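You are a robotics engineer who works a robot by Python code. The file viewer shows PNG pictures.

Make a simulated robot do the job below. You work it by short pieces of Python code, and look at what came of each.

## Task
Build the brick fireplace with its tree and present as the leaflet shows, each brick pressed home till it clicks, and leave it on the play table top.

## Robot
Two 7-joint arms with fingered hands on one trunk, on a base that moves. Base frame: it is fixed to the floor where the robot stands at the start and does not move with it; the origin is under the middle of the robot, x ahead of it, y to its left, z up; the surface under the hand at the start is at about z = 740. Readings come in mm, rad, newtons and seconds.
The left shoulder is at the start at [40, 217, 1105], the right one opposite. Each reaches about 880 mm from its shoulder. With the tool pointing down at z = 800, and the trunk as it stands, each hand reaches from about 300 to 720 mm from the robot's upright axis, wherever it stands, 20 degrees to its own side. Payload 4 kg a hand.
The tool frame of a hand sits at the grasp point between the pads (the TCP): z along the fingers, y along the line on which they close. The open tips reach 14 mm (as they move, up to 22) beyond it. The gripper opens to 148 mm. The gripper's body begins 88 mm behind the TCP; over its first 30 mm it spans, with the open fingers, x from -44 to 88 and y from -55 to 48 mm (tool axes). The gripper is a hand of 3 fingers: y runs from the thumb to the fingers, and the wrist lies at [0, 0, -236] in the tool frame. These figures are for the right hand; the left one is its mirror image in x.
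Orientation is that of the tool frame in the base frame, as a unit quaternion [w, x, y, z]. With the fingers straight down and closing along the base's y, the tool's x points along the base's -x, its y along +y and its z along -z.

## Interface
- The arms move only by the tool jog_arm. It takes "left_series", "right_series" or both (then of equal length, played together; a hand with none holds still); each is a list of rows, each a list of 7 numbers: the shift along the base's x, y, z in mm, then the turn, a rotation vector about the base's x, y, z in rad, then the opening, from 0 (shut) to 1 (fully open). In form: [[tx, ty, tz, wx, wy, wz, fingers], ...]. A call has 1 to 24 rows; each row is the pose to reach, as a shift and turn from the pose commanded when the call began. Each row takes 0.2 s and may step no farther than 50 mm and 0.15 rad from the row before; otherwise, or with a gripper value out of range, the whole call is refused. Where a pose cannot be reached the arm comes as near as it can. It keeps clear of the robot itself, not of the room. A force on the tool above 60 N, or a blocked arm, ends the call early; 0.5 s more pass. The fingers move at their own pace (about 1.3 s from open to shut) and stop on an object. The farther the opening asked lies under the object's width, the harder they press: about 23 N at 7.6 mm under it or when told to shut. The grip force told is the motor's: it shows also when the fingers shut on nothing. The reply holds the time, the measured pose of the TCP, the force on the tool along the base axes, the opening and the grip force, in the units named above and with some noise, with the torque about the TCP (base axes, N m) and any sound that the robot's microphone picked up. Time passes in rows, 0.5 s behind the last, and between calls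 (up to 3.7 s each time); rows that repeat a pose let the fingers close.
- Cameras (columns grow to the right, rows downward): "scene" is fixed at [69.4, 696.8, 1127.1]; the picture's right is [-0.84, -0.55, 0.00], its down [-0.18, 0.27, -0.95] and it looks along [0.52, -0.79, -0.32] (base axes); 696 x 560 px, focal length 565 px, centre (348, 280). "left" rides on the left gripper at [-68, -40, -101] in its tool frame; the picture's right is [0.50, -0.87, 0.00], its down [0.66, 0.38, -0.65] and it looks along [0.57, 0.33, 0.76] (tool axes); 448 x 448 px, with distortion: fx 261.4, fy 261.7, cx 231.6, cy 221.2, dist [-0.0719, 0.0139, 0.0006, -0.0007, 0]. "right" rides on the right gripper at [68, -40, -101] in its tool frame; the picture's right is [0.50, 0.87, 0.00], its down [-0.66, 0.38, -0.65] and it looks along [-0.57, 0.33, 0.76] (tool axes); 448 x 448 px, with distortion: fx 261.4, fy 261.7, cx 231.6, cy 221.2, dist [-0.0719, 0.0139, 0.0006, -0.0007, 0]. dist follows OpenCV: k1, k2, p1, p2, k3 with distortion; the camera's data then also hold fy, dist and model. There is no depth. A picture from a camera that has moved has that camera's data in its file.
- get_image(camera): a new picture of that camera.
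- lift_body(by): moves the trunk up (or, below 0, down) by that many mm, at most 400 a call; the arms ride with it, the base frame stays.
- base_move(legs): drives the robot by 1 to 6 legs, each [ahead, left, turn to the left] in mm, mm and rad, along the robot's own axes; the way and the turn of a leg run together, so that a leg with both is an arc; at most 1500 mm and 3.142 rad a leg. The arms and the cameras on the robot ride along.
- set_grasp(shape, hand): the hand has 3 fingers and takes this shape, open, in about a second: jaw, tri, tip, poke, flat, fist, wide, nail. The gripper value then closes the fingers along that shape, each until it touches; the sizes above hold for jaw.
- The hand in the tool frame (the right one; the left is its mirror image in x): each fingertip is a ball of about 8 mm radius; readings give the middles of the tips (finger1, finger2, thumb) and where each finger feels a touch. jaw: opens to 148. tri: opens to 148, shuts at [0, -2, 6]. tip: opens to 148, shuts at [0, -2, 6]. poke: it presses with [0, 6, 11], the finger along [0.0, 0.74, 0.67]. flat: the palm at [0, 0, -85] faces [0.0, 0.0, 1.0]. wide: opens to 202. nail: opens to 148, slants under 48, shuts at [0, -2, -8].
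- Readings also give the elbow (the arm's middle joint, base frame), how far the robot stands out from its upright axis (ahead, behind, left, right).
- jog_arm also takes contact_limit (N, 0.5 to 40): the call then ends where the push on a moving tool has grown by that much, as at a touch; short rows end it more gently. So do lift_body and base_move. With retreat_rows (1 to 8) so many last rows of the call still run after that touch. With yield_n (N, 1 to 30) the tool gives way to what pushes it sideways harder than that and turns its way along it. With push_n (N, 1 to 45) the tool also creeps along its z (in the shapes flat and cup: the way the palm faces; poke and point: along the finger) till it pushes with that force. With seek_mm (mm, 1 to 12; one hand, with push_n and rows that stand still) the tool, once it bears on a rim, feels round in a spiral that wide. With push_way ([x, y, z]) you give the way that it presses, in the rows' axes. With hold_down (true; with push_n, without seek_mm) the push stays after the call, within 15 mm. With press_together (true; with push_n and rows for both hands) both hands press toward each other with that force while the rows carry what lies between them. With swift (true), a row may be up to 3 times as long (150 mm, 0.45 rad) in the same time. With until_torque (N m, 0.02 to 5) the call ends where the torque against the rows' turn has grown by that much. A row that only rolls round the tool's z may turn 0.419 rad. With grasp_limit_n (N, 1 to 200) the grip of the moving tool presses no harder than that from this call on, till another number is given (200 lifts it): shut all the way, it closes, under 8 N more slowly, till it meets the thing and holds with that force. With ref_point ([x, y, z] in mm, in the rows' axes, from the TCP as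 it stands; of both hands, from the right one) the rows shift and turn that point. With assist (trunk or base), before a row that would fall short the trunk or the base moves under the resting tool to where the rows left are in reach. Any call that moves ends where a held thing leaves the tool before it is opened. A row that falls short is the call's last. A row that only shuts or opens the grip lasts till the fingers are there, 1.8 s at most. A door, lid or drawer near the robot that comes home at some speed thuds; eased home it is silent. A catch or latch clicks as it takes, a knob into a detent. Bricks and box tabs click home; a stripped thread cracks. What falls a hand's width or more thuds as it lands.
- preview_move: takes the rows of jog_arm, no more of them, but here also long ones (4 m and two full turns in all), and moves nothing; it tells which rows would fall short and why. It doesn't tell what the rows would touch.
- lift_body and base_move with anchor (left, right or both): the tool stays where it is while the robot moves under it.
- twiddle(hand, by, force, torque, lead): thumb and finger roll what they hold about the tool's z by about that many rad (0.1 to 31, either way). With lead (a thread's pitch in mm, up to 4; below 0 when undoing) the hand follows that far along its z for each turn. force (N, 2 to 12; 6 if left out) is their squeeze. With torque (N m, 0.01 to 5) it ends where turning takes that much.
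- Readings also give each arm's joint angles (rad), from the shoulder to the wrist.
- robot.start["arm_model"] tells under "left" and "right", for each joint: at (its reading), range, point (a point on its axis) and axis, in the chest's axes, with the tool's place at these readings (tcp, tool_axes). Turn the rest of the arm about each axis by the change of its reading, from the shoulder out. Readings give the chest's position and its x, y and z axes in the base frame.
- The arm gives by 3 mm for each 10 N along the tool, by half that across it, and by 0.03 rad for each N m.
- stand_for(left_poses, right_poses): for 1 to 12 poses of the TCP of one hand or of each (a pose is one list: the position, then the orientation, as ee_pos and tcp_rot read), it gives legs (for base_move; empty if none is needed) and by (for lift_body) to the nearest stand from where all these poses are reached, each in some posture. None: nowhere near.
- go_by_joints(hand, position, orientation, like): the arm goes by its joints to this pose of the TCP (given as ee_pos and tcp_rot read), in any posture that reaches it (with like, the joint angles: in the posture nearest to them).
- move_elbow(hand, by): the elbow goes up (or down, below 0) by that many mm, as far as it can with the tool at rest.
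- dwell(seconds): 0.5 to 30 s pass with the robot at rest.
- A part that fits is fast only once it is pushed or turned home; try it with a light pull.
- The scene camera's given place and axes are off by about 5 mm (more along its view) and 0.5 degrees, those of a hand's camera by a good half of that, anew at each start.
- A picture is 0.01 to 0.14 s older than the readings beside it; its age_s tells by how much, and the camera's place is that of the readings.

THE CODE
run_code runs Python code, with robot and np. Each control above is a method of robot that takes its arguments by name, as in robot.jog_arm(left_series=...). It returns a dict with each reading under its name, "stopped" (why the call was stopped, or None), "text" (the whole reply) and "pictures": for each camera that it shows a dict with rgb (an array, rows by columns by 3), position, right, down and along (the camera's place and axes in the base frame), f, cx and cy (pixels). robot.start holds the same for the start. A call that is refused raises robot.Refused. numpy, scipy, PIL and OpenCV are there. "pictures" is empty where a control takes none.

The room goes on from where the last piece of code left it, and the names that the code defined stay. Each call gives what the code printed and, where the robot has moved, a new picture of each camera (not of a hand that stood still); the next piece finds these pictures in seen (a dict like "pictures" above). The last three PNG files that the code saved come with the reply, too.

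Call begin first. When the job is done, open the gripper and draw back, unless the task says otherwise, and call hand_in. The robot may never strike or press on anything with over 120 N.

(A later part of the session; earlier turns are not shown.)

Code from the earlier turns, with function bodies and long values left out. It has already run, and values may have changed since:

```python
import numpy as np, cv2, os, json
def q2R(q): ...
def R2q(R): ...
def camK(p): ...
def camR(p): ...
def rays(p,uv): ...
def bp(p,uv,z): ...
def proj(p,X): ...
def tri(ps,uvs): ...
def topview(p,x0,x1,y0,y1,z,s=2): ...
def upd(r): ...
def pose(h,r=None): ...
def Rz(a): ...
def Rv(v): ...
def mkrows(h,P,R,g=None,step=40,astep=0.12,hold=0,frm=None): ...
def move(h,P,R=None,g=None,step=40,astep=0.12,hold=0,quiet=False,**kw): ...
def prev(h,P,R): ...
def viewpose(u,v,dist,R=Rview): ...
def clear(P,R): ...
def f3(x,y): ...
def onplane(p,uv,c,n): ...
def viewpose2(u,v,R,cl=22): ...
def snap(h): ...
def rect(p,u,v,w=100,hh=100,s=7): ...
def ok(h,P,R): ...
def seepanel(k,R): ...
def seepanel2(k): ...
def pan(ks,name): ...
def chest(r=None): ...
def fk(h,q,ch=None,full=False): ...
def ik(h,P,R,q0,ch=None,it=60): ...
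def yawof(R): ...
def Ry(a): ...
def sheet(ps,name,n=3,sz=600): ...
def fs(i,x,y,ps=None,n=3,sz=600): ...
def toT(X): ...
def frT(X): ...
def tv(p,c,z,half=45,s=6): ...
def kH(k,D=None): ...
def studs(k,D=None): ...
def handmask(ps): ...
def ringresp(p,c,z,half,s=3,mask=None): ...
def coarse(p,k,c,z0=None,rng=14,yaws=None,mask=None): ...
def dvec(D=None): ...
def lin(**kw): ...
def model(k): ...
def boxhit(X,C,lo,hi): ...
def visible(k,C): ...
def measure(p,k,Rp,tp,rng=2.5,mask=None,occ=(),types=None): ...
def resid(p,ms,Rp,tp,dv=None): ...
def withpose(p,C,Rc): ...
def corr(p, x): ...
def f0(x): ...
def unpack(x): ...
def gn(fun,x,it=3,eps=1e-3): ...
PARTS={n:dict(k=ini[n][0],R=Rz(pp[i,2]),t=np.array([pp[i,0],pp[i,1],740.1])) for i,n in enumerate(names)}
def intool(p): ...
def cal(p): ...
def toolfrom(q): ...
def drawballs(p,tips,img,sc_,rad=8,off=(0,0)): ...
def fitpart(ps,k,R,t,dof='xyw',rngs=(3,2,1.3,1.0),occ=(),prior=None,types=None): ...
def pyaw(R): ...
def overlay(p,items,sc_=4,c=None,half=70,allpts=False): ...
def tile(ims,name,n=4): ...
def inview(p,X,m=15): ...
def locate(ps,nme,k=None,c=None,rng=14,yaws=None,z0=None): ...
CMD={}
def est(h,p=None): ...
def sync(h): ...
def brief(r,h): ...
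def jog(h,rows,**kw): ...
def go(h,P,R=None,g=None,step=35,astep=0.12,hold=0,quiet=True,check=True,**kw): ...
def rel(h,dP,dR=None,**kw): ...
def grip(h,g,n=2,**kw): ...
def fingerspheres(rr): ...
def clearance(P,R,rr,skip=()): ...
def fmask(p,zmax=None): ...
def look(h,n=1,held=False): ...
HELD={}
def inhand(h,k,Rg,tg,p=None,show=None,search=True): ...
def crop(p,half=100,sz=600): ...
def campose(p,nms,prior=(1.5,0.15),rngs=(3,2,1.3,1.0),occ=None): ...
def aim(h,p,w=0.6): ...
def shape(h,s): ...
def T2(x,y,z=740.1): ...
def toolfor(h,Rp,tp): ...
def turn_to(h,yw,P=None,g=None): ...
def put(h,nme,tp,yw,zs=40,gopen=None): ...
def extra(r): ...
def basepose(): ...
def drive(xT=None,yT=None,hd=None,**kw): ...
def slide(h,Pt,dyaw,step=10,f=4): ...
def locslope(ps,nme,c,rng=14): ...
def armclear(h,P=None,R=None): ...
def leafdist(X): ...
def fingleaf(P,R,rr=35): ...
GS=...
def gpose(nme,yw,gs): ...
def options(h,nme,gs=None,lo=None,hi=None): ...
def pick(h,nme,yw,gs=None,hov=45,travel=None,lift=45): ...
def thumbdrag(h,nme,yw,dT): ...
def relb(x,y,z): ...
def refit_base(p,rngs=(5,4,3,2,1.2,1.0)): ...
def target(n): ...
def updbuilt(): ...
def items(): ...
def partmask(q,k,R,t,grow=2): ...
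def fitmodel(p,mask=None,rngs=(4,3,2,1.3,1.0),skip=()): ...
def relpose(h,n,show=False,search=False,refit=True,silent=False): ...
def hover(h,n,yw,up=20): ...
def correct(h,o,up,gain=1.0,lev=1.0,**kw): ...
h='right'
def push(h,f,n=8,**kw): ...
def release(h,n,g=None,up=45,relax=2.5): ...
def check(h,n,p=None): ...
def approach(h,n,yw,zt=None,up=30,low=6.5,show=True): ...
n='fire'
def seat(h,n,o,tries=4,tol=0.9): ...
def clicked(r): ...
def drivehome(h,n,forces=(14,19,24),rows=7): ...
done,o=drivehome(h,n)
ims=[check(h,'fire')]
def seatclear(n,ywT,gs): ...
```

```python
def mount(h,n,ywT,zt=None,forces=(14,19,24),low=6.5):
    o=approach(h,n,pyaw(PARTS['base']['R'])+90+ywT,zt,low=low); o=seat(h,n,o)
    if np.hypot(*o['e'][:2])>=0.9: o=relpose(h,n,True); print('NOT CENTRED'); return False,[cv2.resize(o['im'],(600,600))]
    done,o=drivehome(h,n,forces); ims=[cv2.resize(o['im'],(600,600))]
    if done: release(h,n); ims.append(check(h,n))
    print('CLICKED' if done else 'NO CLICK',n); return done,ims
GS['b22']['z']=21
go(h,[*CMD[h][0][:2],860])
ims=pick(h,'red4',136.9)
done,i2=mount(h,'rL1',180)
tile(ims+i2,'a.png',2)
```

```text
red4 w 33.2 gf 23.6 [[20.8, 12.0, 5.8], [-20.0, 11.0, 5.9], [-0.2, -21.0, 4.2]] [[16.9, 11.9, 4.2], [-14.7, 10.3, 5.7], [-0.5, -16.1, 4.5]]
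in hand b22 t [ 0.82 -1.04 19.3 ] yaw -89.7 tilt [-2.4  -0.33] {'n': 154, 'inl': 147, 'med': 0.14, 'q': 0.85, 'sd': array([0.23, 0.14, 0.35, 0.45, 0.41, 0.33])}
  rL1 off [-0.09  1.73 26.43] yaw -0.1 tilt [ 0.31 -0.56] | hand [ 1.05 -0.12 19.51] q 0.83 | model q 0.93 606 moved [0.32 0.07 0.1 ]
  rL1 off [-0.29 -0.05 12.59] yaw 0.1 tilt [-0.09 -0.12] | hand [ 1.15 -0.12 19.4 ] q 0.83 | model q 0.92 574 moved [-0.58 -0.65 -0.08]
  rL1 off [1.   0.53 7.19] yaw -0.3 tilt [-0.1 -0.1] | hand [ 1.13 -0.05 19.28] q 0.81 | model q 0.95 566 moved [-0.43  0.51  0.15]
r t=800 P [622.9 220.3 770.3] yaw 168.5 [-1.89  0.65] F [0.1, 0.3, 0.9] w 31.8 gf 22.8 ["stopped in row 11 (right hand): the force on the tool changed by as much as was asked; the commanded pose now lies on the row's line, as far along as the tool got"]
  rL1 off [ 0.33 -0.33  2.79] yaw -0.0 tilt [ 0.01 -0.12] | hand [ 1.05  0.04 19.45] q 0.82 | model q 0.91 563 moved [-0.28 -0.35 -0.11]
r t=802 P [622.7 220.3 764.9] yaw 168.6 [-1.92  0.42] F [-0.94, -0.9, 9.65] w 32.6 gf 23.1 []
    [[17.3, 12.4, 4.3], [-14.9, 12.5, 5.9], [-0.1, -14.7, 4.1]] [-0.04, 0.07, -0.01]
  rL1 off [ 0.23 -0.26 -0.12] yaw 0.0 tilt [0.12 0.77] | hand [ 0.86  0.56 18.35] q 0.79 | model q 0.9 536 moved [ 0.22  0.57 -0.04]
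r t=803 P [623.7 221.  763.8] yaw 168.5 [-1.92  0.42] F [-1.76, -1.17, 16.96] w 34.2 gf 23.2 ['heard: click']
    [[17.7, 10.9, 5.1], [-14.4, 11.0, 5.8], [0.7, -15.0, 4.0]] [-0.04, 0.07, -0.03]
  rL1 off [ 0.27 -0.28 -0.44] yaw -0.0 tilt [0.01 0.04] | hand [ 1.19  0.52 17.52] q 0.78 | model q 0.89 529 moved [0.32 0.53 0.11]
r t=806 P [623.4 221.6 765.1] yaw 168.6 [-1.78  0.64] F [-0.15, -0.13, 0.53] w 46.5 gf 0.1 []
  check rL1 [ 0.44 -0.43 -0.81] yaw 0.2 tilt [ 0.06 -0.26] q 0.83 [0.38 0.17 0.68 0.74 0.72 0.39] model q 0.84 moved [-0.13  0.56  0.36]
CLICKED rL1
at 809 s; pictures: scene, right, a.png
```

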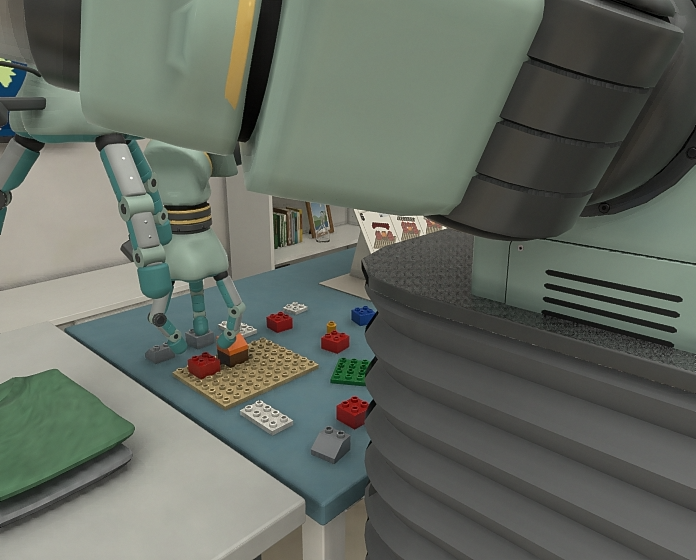

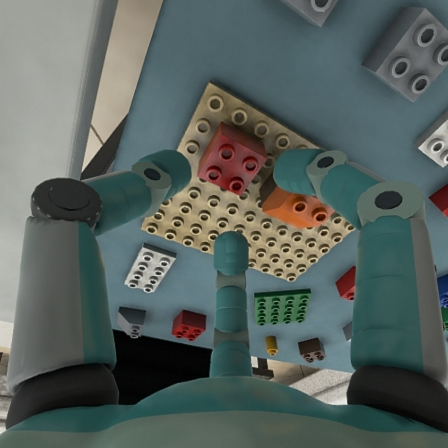

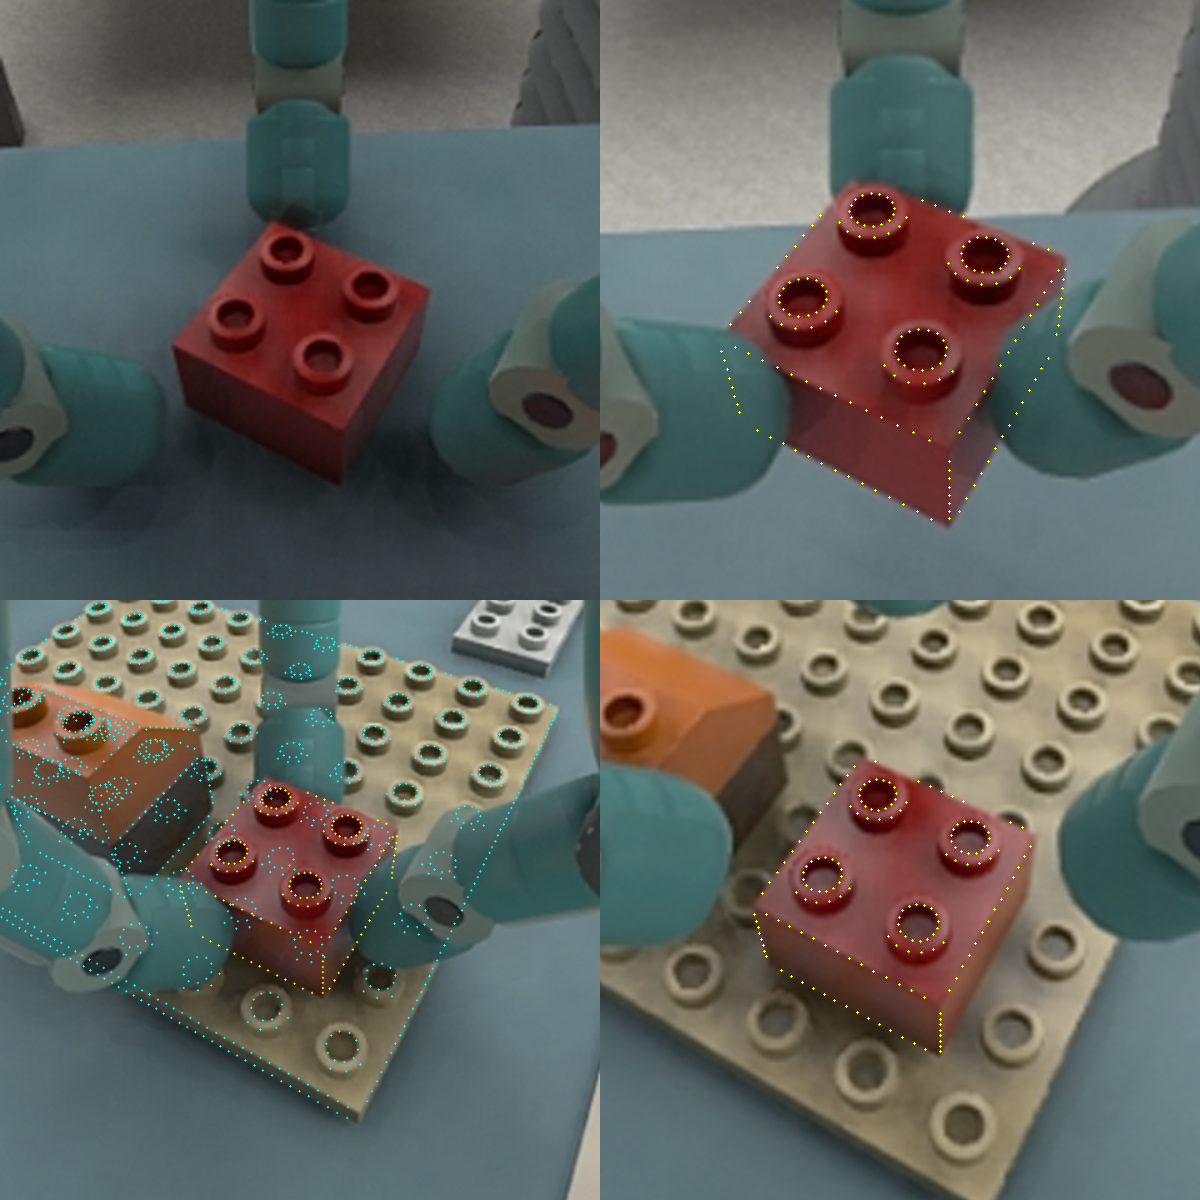

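```python
go(h,[*CMD[h][0][:2],860])
ims=pick(h,'red2',-2.4,dict(g=0.32))
done,i2=mount(h,'rR1',0)
tile(ims+i2,'a.png',2)
```

```text
red2 w 34.3 gf 22.2 [[21.4, 12.4, 5.3], [-21.2, 12.6, 4.5], [-0.3, -21.6, 4.0]] [[16.6, 10.7, 4.8], [-16.7, 11.3, 4.3], [-0.3, -17.0, 4.5]]
in hand b22 t [-0.34 -1.33 18.11] yaw 90.4 tilt [-1.53 -0.64] {'n': 159, 'inl': 143, 'med': 0.14, 'q': 0.8, 'sd': array([0.23, 0.14, 0.35, 0.47, 0.4 , 0.35])}
  rR1 off [-2.3  -1.34 28.15] yaw 0.1 tilt [-0.1   0.54] | hand [-0.03 -1.04 17.68] q 0.79 | model q 0.96 725 moved [-0.87 -0.68 -0.02]
  rR1 off [ 1.19 -0.6  12.02] yaw 0.1 tilt [-0.17  0.09] | hand [ 0.05 -0.99 17.57] q 0.81 | model q 0.95 586 moved [ 1.45 -0.15  0.03]
  rR1 off [0.07 0.71 5.99] yaw -0.2 tilt [-0.16  0.44] | hand [-0.01 -1.05 17.72] q 0.79 | model q 0.94 554 moved [-0.31 -0.58 -0.08]
r t=837 P [606.1 127.1 767.7] yaw -11.4 [0.82 0.15] F [-0.8, -0.6, 0.4] w 33.8 gf 23.2 ["stopped in row 10 (right hand): the force on the tool changed by as much as was asked; the commanded pose now lies on the row's line, as far along as the tool got"]
  rR1 off [0.07 0.18 3.28] yaw -0.0 tilt [ 0.24 -0.21] | hand [-0.06 -1.09 17.66] q 0.78 | model q 0.92 538 moved [-0.85  1.44  0.09]
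r t=838 P [606.4 127.9 765.8] yaw -11.4 [ 0.9 -0.2] F [-2.23, -1.35, 10.25] w 34.7 gf 22.9 []
    [[15.7, 12.5, 5.0], [-16.3, 11.8, 5.1], [-0.2, -16.7, 5.7]] [-0.04, 0.04, 0.01]
  rR1 off [-0.16  0.32  0.3 ] yaw 0.0 tilt [-0.06 -0.45] | hand [ 0.13 -1.09 17.02] q 0.78 | model q 0.91 526 moved [ 0.8  -0.08 -0.1 ]
r t=840 P [606.7 129.8 763.8] yaw -11.5 [ 0.79 -0.19] F [-3.95, -2.1, 17.98] w 35.7 gf 22.9 []
    [[17.5, 9.6, 4.7], [-15.7, 10.0, 6.3], [0.0, -17.7, 4.9]] [-0.11, 0.04, -0.08]
  rR1 off [-0.1   0.29  0.23] yaw 0.0 tilt [-0.22 -0.76] | hand [ 0.39 -1.65 16.64] q 0.74 | model q 0.91 519 moved [0.21 0.65 0.08]
r t=842 P [606.9 130.  763.5] yaw -11.4 [ 0.78 -0.31] F [-3.98, -1.88, 22.38] w 36.5 gf 22.7 []
    [[17.0, 10.0, 6.1], [-16.1, 10.6, 6.1], [-0.3, -19.2, 5.7]] [-0.15, 0.0, -0.03]
  rR1 off [-0.11  0.27  0.25] yaw 0.1 tilt [-0.22 -0.74] | hand [ 0.51 -1.82 16.42] q 0.75 | model q 0.91 520 moved [-0.01  0.03  0.03]
NO CLICK rR1
at 842 s; pictures: scene, right, a.png
```

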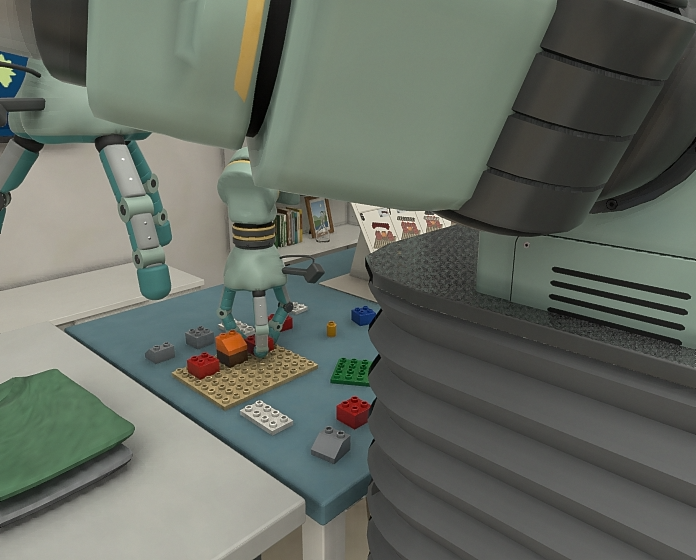

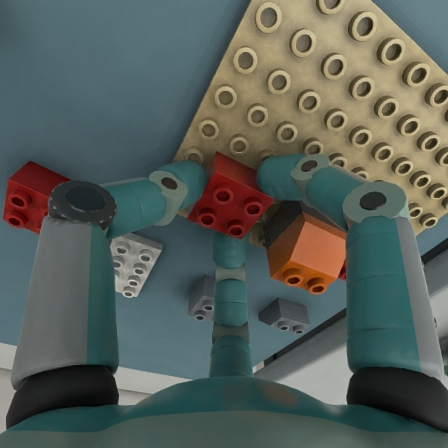

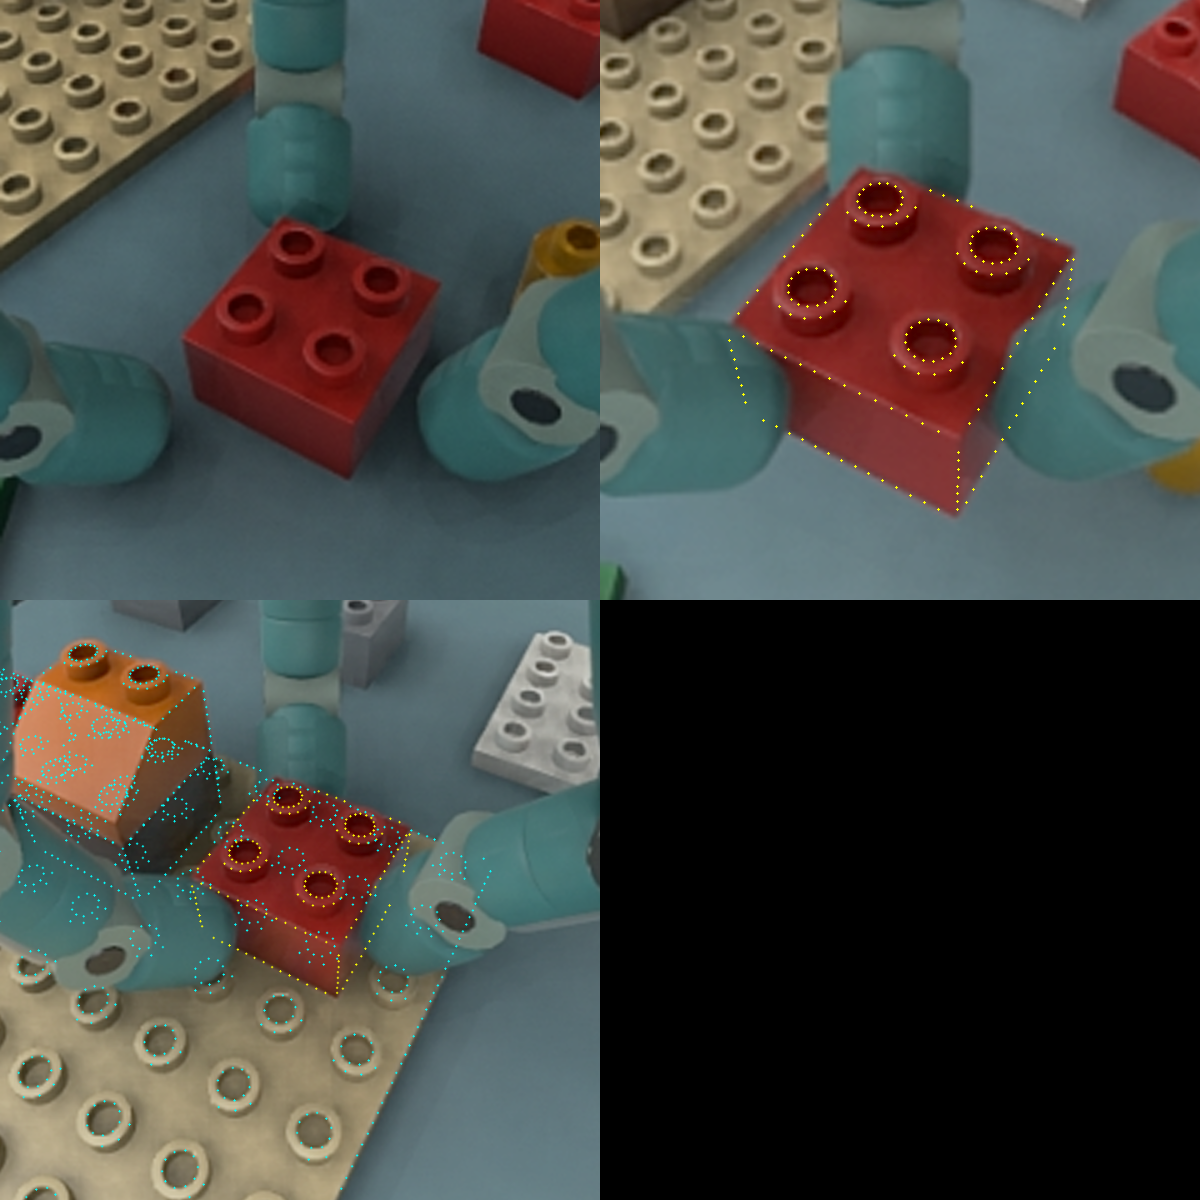

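```python
def toppress(h,n,forces=(15,22,30),off=(0,0),g=0.0,ywT=None,rows=7,hgt=None,back=True):
    k,Rt,tt=target(n); Rb=PARTS['base']['R']; R=CMD[h][1] if ywT is None else Ry(pyaw(Rb)+90+ywT); R=Ry(yawof(R))
    top=tt+Rb@[off[0],off[1],(kH(k)+4 if hgt is None else hgt)]
    P=top+[0,0,15]
    if CMD[h][0][2]<P[2]+20: go(h,[*CMD[h][0][:2],P[2]+25],step=15)
    shape(h,'jaw'); grip(h,g,3,grasp_limit_n=8)
    go(h,[P[0],P[1],max(CMD[h][0][2],P[2]+20)],R); go(h,P+[0,0,14],R,step=12,hold=3,contact_limit=4)
    p=look(h,2); q,info=fitmodel(cal(p),p['mask'],skip=[n]); Pv,Rv_=toolfrom(q)
    k,Rt,tt=target(n); P=tt+PARTS['base']['R']@[off[0],off[1],(kH(k)+4 if hgt is None else hgt)]+[0,0,15]
    if info['q']<0.5: Pv=CMD[h][0]; print('  model not seen well',info['q'])
    rel(h,P+[0,0,6]-Pv,step=4,contact_limit=3)
    r=rel(h,[0,0,-12],step=0.8,contact_limit=3); got=clicked(r)
    for f in forces:
        if got: break
        r=push(h,f,rows); got=clicked(r)
    im=crop(look(h))
    if back: rel(h,[0,0,10],step=3); rel(h,[0,0,30],step=12,hold=2)
    print('CLICKED' if got else 'NO CLICK',n); return got,im
n='rR1'; release(h,n); ims=[check(h,n)]
got,im=toppress(h,n); ims.append(im)
grip(h,0.4,3); ims.append(check(h,n))
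tile(ims,'a.png',3)
```

```text
r t=845 P [608.6 127.8 764.3] yaw -11.4 [ 0.91 -0.09] F [0.2, -0.4, 0.79] w 49.9 gf 0.0 []
  check rR1 [-0.09  0.46  0.04] yaw 0.0 tilt [-0.16 -0.99] q 0.77 [0.39 0.17 0.67 0.7  0.69 0.38] model q 0.85 moved [0.81 2.51 0.08]
r t=855 P [605.6 128.7 786.6] yaw -11.5 [0.39 0.42] F [1.1, 1.0, 0.1] w 0.2 gf 8.5 ["stopped in row 10 (right hand): the force on the tool changed by as much as was asked; the commanded pose now lies on the row's line, as far along as the tool got"]
r t=857 P [606.  128.8 783.8] yaw -11.3 [0.06 0.57] F [-2.77, -2.36, 12.98] w 0.2 gf 7.9 ['heard: click']
    [None, None, [2.0, -3.9, 10.8]] [-0.09, 0.07, 0.01]
CLICKED rR1
  check rR1 [ 0.14  0.27 -0.39] yaw -0.1 tilt [ 0.34 -0.55] q 0.84 [0.41 0.16 0.78 0.81 0.73 0.4 ] model q 0.9 moved [-0.91  0.26  0.07]
at 861 s; pictures: scene, right, a.png
```

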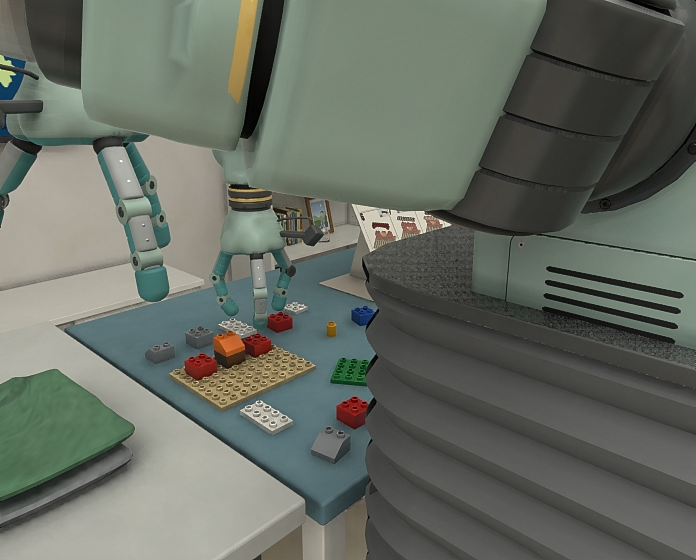

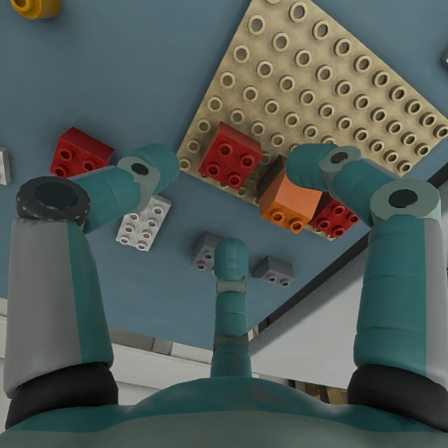

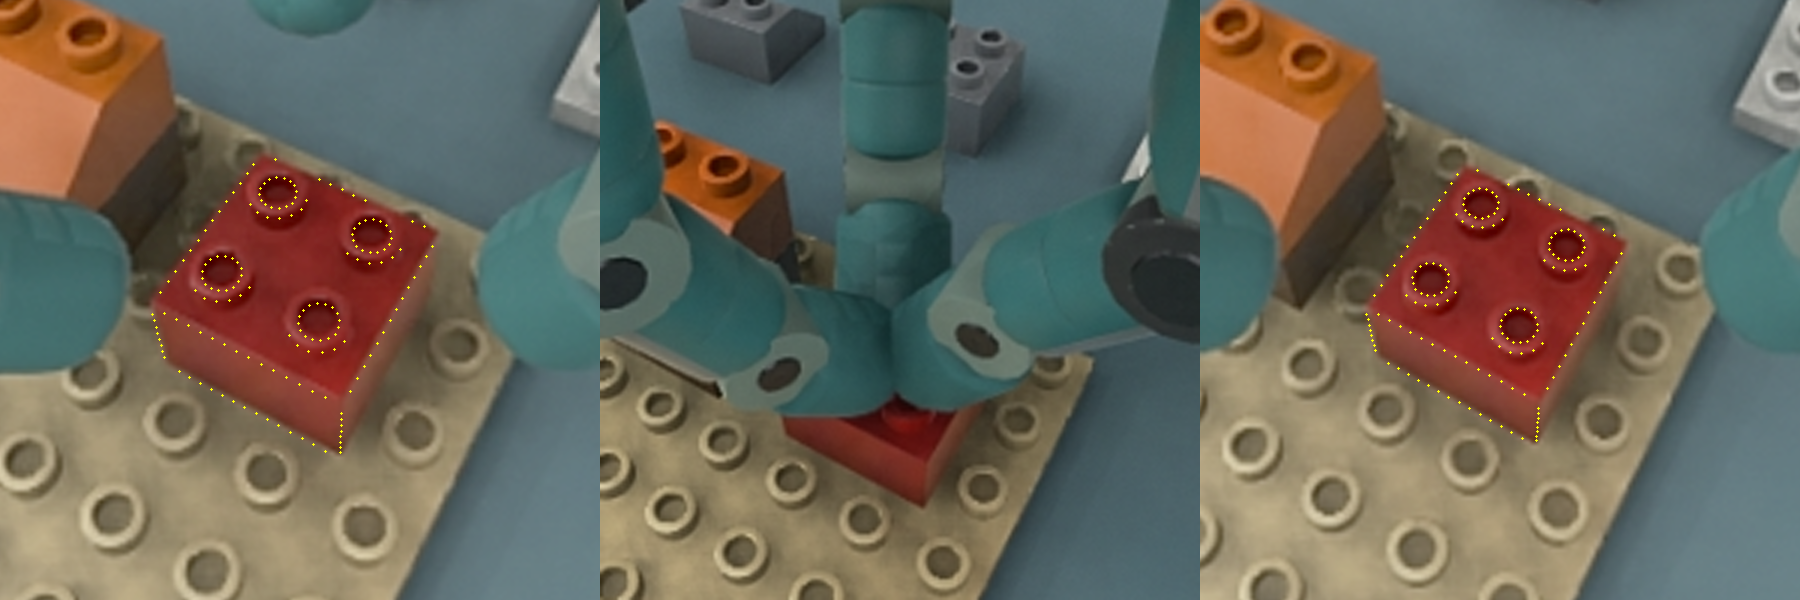

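```python
def mount(h,n,ywT,zt=None,forces=(14,19),low=6.5,tp={}):
    o=approach(h,n,pyaw(PARTS['base']['R'])+90+ywT,zt,low=low); o=seat(h,n,o)
    if np.hypot(*o['e'][:2])>=0.9: o=relpose(h,n,True); print('NOT CENTRED'); return False,[cv2.resize(o['im'],(600,600))]
    done,o=drivehome(h,n,forces); ims=[cv2.resize(o['im'],(600,600))]
    if done: release(h,n)
    elif o['ok'] and o['e'][2]<1.2 and abs(o['tilt']).max()<3:
        release(h,n); done,im=toppress(h,n,**tp); grip(h,0.4,3)
    else: print('STUCK',n); return False,ims
    ims.append(check(h,n)); print('CLICKED' if done else 'NO CLICK',n); return done,ims
GS['b22']['z']=21.5
go(h,[*CMD[h][0][:2],860]); options(h,'red1')
ims=pick(h,'red1',-16.4)
done,i2=mount(h,'rR2',0)
tile(ims+i2,'a.png',2)
```

```text
yaw -16.4 (rel -6) (18.1, 'white24b') leaf 133 (143, 0)
  yaw 73.6 (rel 84) (18.8, 'white24b') leaf 140 (76, 4)
  yaw 163.6 (rel 174) (6.0, 'white24b') leaf 161 (139, 0)
red1 w 32.6 gf 22.8 [[21.7, 11.9, 5.4], [-20.8, 12.3, 4.8], [-0.3, -20.6, 5.4]] [[15.6, 11.4, 4.6], [-16.2, 12.1, 5.6], [-0.1, -15.8, 5.0]]
in hand b22 t [ 0.05 -0.02 19.44] yaw 88.7 tilt [-0.83 -0.71] {'n': 156, 'inl': 143, 'med': 0.11, 'q': 0.81, 'sd': array([0.23, 0.14, 0.35, 0.45, 0.41, 0.33])}
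  rR2 off [-1.15 -2.33 28.34] yaw -0.2 tilt [-0.43 -0.04] | hand [ 0.27  0.14 19.17] q 0.79 | model q 0.96 841 moved [ 2.74  0.34 -0.01]
  rR2 off [ 0.81  0.36 13.07] yaw 0.6 tilt [0.03 0.27] | hand [ 0.38  0.16 19.01] q 0.8 | model q 0.94 750 moved [-1.31 -1.   -0.08]
  rR2 off [0.97 0.69 5.72] yaw 0.1 tilt [0.29 0.28] | hand [ 0.35  0.38 19.1 ] q 0.79 | model q 0.93 675 moved [-0.4   0.26 -0.03]
r t=882 P [609.7 128.7 788.7] yaw -9.6 [0.38 0.43] F [0.0, -0.4, 0.2] w 31.8 gf 23.2 ["stopped in row 10 (right hand): the force on the tool changed by as much as was asked; the commanded pose now lies on the row's line, as far along as the tool got"]
  rR2 off [-0.1   0.13  3.38] yaw -0.0 tilt [-0.13  0.19] | hand [ 0.49  0.5  19.07] q 0.82 | model q 0.97 649 moved [-0.34 -1.06 -0.15]
r t=884 P [608.6 129.9 784.5] yaw -9.9 [0.6  0.29] F [-1.66, -1.71, 10.32] w 32.4 gf 23.3 ['heard: click']
    [[15.8, 11.5, 5.2], [-13.7, 12.8, 5.9], [0.7, -14.5, 5.3]] [0.02, 0.0, 0.06]
  rR2 off [-0.31  0.41 -0.41] yaw -0.0 tilt [0.35 0.18] | hand [ 0.56  0.53 18.11] q 0.78 | model q 0.96 611 moved [0.59 0.92 0.02]
r t=887 P [608.7 129.1 783.6] yaw -9.8 [0.38 0.43] F [-0.01, 0.12, 0.17] w 45.4 gf 0.1 []
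  check rR2 [-0.01 -0.13 -0.13] yaw 0.0 tilt [-0.44 -0.19] q 0.83 [0.37 0.16 0.69 0.8  0.72 0.4 ] model q 0.83 moved [ 0.45 -0.78  0.11]
CLICKED rR2
at 889 s; pictures: scene, right, a.png
```

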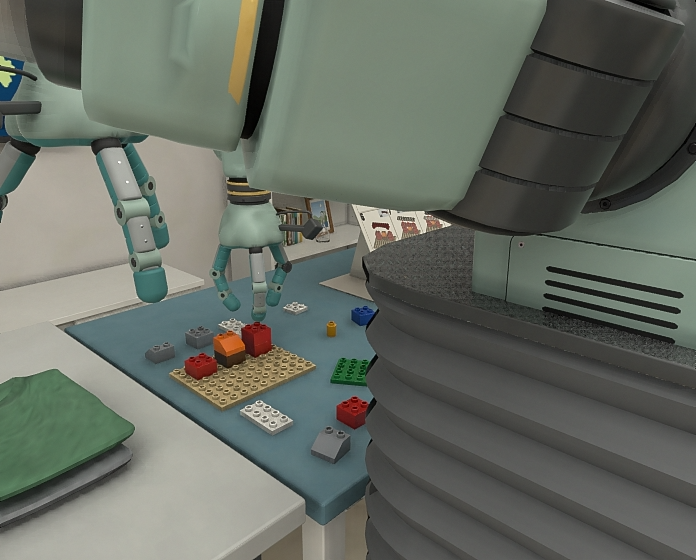

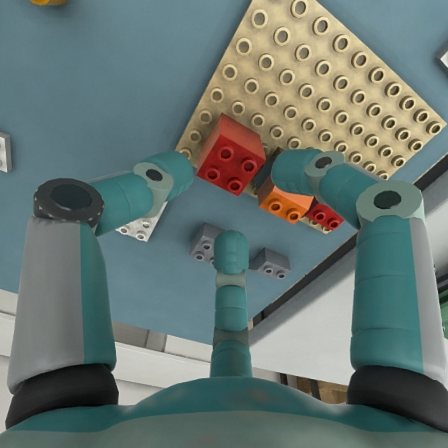

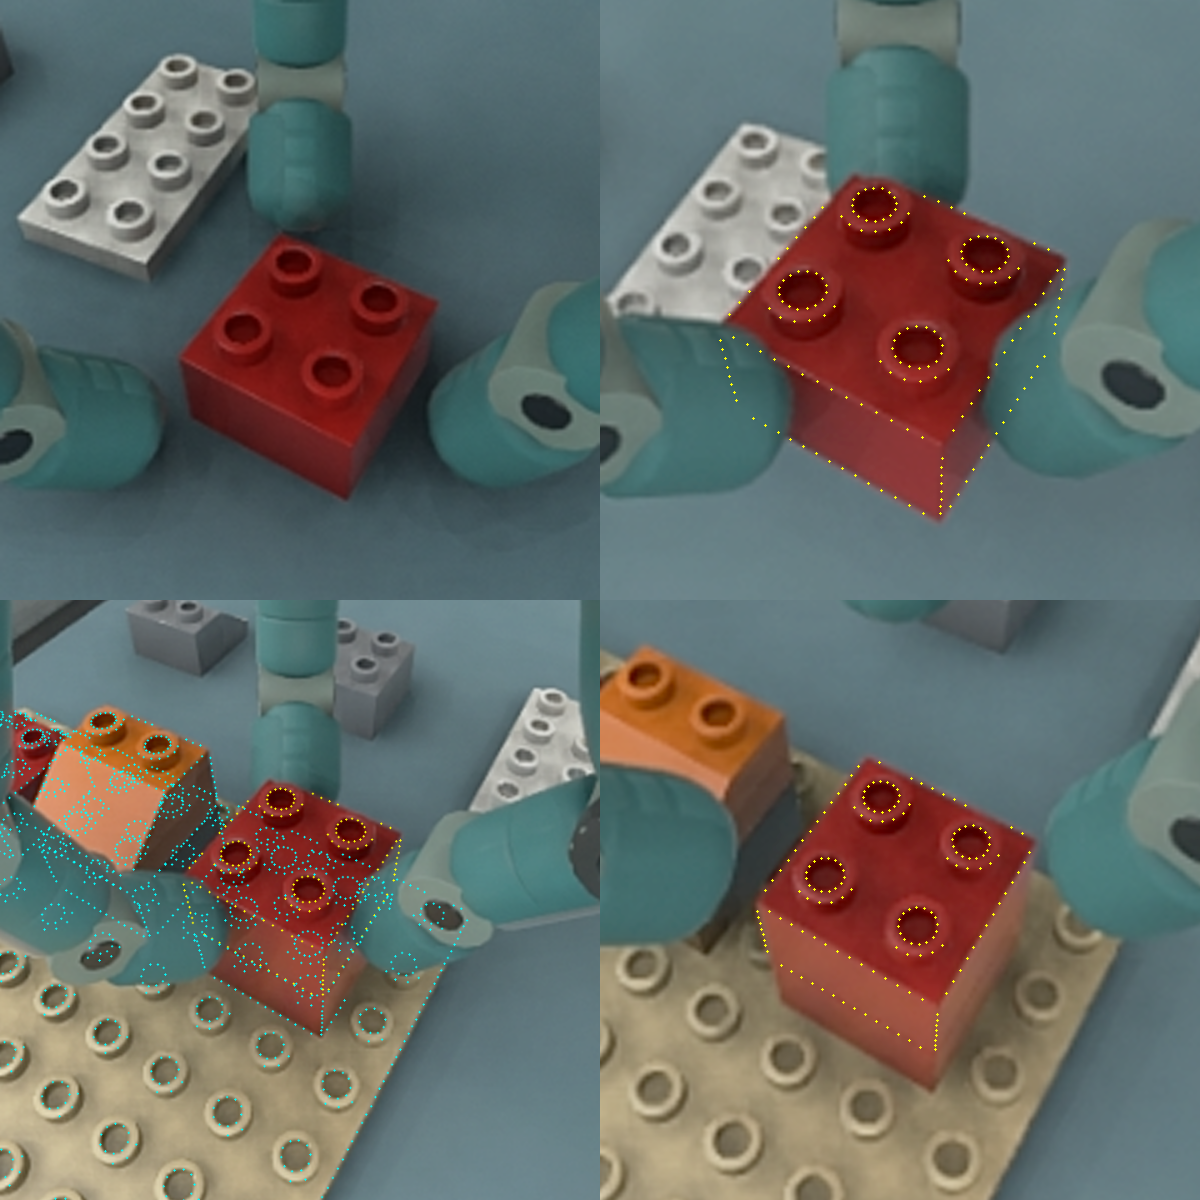

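```python
go(h,[*CMD[h][0][:2],870])
ims=pick(h,'red3',-12.1)
done,i2=mount(h,'rL2',180,zt=870)
tile(ims+i2,'a.png',2)
```

```text
red3 w 34.4 gf 22.5 [[20.8, 13.6, 4.6], [-19.6, 10.9, 4.9], [0.1, -21.7, 4.3]] [[17.1, 13.0, 5.0], [-14.7, 11.2, 4.3], [0.6, -16.7, 4.3]]
in hand b22 t [ 0.53 -1.29 18.16] yaw 90.7 tilt [-1.51 -0.97] {'n': 159, 'inl': 149, 'med': 0.15, 'q': 0.83, 'sd': array([0.22, 0.14, 0.34, 0.45, 0.4 , 0.33])}
  rL2 off [ 4.75  0.59 26.56] yaw 0.0 tilt [ 0.99 -0.49] | hand [ 0.83 -0.46 17.77] q 0.83 | model q 0.85 665 moved [0.82 0.39 0.01]
  rL2 off [-1.78  0.73 12.46] yaw -0.1 tilt [ 0.25 -0.76] | hand [ 0.83 -0.54 17.89] q 0.83 | model q 0.9 620 moved [0.45 0.92 0.04]
  rL2 off [-1.34 -0.03  7.07] yaw -0.1 tilt [-0.21  0.53] | hand [ 0.92 -0.63 17.82] q 0.82 | model q 0.94 597 moved [ 0.23 -0.68 -0.07]
r t=917 P [624.7 225.3 787.7] yaw 168.7 [-0.51  0.63] F [0.3, -0.4, 0.9] w 33.9 gf 23.0 ["stopped in row 11 (right hand): the force on the tool changed by as much as was asked; the commanded pose now lies on the row's line, as far along as the tool got"]
  rL2 off [ 0.27 -0.03  3.14] yaw -0.0 tilt [ 0.21 -0.1 ] | hand [ 0.89 -0.48 17.72] q 0.83 | model q 0.94 598 moved [-0.9   1.11  0.11]
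r t=918 P [624.8 226.  783.7] yaw 168.9 [-0.65  0.41] F [-1.64, -1.19, 9.65] w 35.1 gf 23.4 ['heard: click']
    [[16.2, 13.8, 3.7], [-15.0, 12.8, 5.7], [-1.1, -15.6, 3.9]] [-0.06, 0.04, 0.05]
  rL2 off [ 0.34 -0.34 -0.34] yaw -0.2 tilt [ 0.38 -0.01] | hand [ 0.33  0.17 16.8 ] q 0.81 | model q 0.94 593 moved [1.13 0.2  0.03]
r t=922 P [625.  226.2 784.1] yaw 168.7 [-0.64  0.52] F [-0.04, -0.11, 0.62] w 49.3 gf 0.1 []
  check rL2 [ 0.23 -0.02 -0.37] yaw -0.1 tilt [ 0.97 -0.2 ] q 0.78 [0.41 0.17 0.73 0.74 0.78 0.4 ] model q 0.77 moved [ 0.26  0.51 -0.19]
CLICKED rL2
at 924 s; pictures: scene, right, a.png
```

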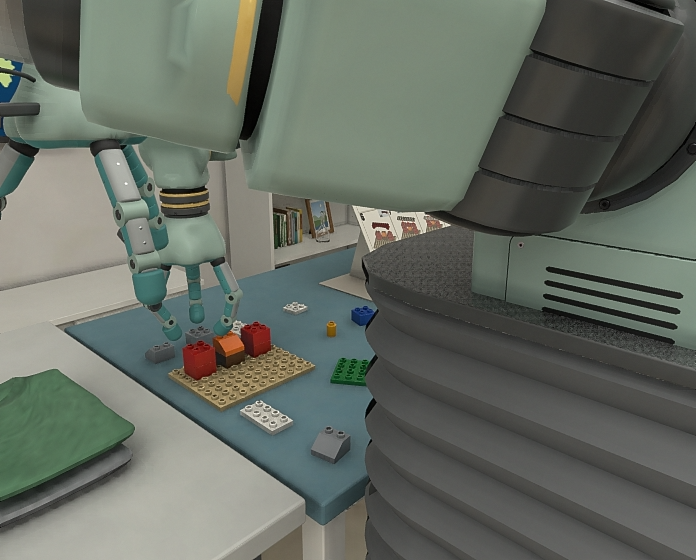

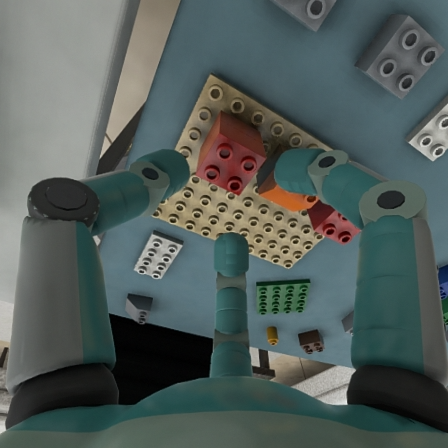

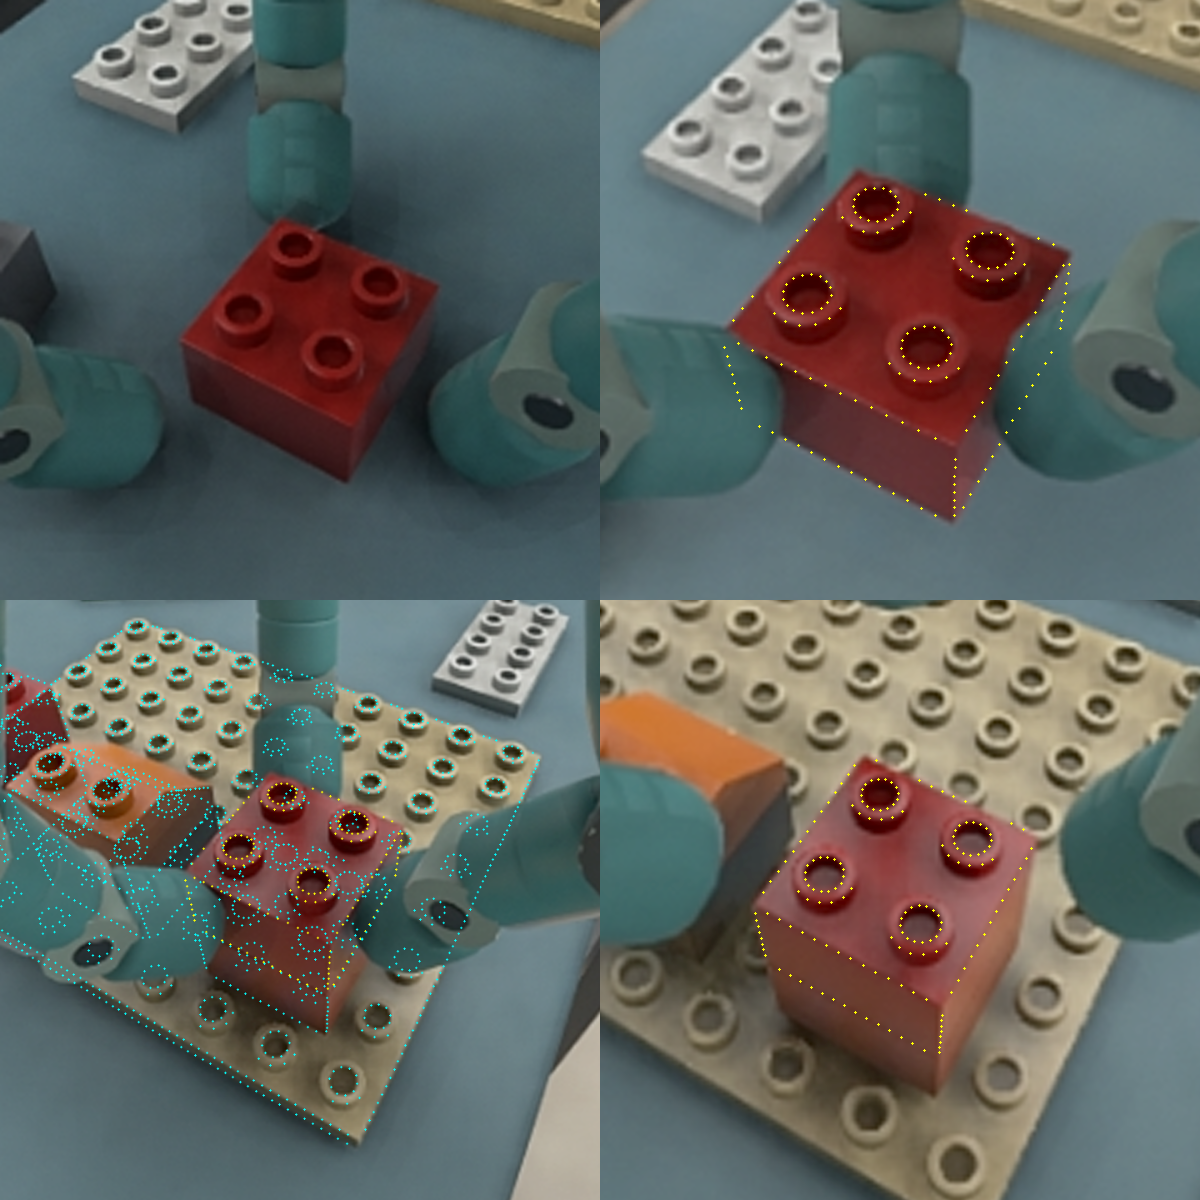

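```python
GS['arch']=dict(shape='jaw',y=47,z=21.5,g=0.34,f=23)
go(h,[*CMD[h][0][:2],870]); options(h,'arch')
ims=pick(h,'arch',-9.1)
p=look(h,2,True); ims.append(cv2.resize(overlay(intool(p),[HELD[h]],3,c=(290,220),half=130),(600,600)))
tile(ims,'a.png',3)
```

```text
yaw -9.1 (rel 1) (29.1, 'gray22') leaf 97 (54, 5)
  yaw 170.9 (rel 181) (0.4, 'gray24') leaf 98 (14, 5)
arch w 30.4 gf 23.1 [[19.5, 9.3, 4.3], [-19.5, 7.4, 4.3], [0.4, -13.8, 1.0]] [[15.4, 8.8, 3.8], [-15.7, 8.2, 3.6], [0.0, -8.0, 2.0]]
in hand arch t [-0.48 39.99 18.34] yaw 89.9 tilt [-1.36 -1.45] {'n': 258, 'inl': 230, 'med': 0.13, 'q': 0.84, 'sd': array([0.26, 0.28, 0.34, 0.31, 0.35, 0.21])}
at 942 s; pictures: scene, right, a.png
```

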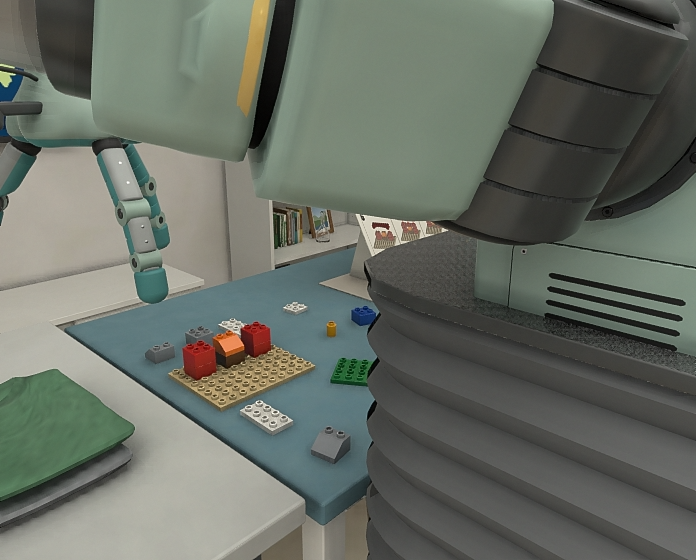

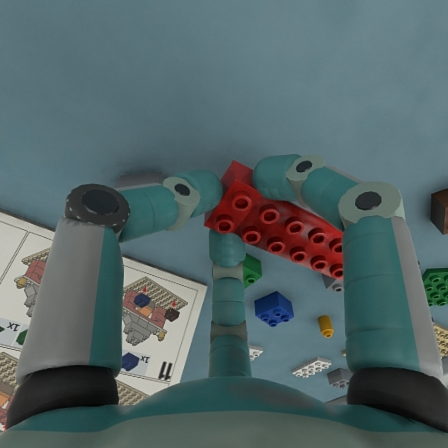

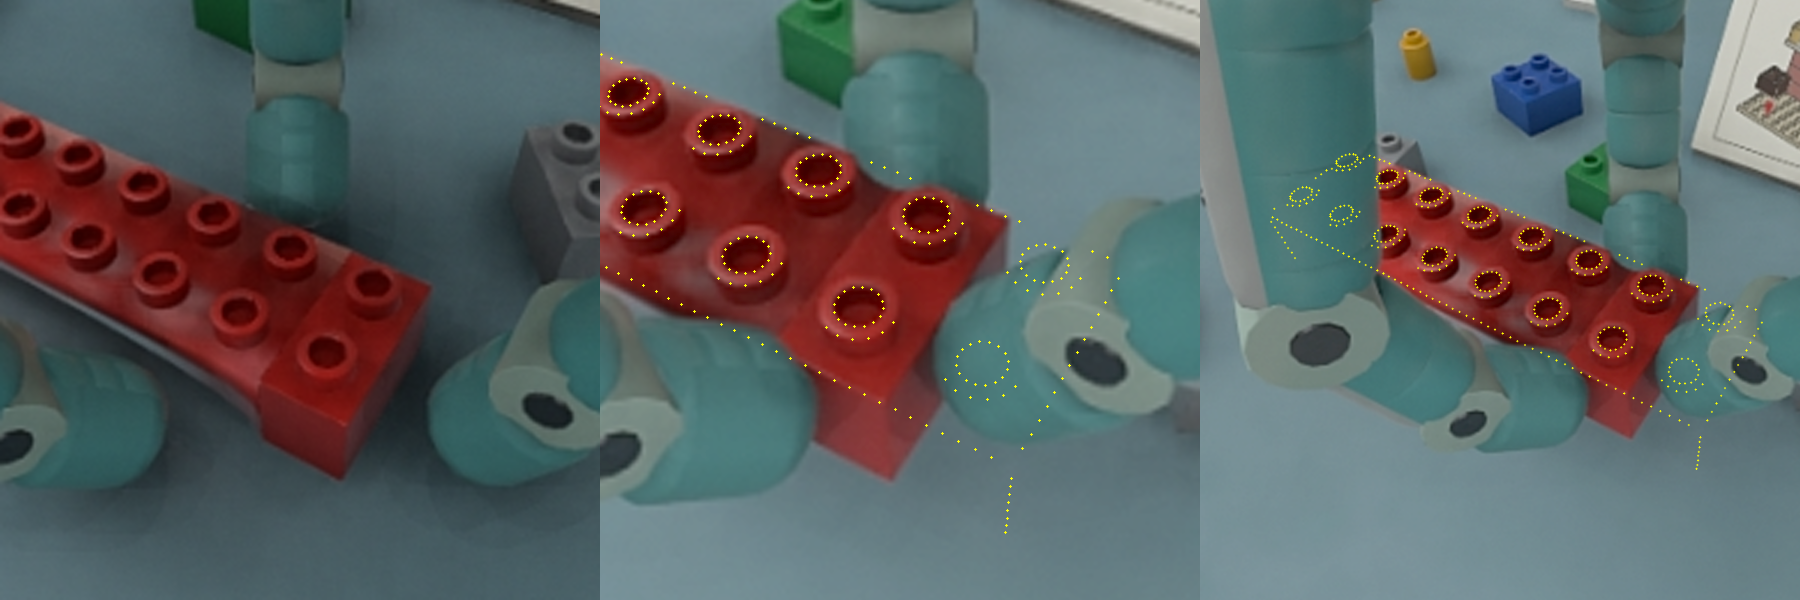

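```python
k,Rh,th=HELD[h]; th=th+Rh@[16,0,0]*np.sign((Rh@[1,0,0])[1])
ims=[inhand(h,'arch',Rh,th,search=False)]
r=upd(robot.dwell(seconds=3)); print(r['right_fingertips'],r['right_touch'])
ims.append(inhand(h,*HELD[h],search=False))
p=look(h,2,True); ims.append(cv2.resize(overlay(intool(p),[HELD[h]],3,c=(290,220),half=130),(600,600)))
tile(ims,'a.png',3)
```

```text
in hand arch t [-0.35 55.83 18.56] yaw 89.9 tilt [-1.42 -1.36] {'n': 269, 'inl': 250, 'med': 0.14, 'q': 0.86, 'sd': array([0.17, 0.18, 0.21, 0.25, 0.35, 0.18])}
[[19.5, 9.2, 4.2], [-19.5, 7.4, 4.3], [0.4, -13.8, 1.0]] [[15.3, 9.1, 3.9], [-15.9, 7.3, 4.0], [-0.2, -6.9, 3.7]]
in hand arch t [-1.28 55.77 19.16] yaw 89.2 tilt [-2.09 -1.26] {'n': 275, 'inl': 255, 'med': 0.11, 'q': 0.86, 'sd': array([0.17, 0.18, 0.21, 0.23, 0.33, 0.17])}
at 945 s; pictures: scene, a.png
```

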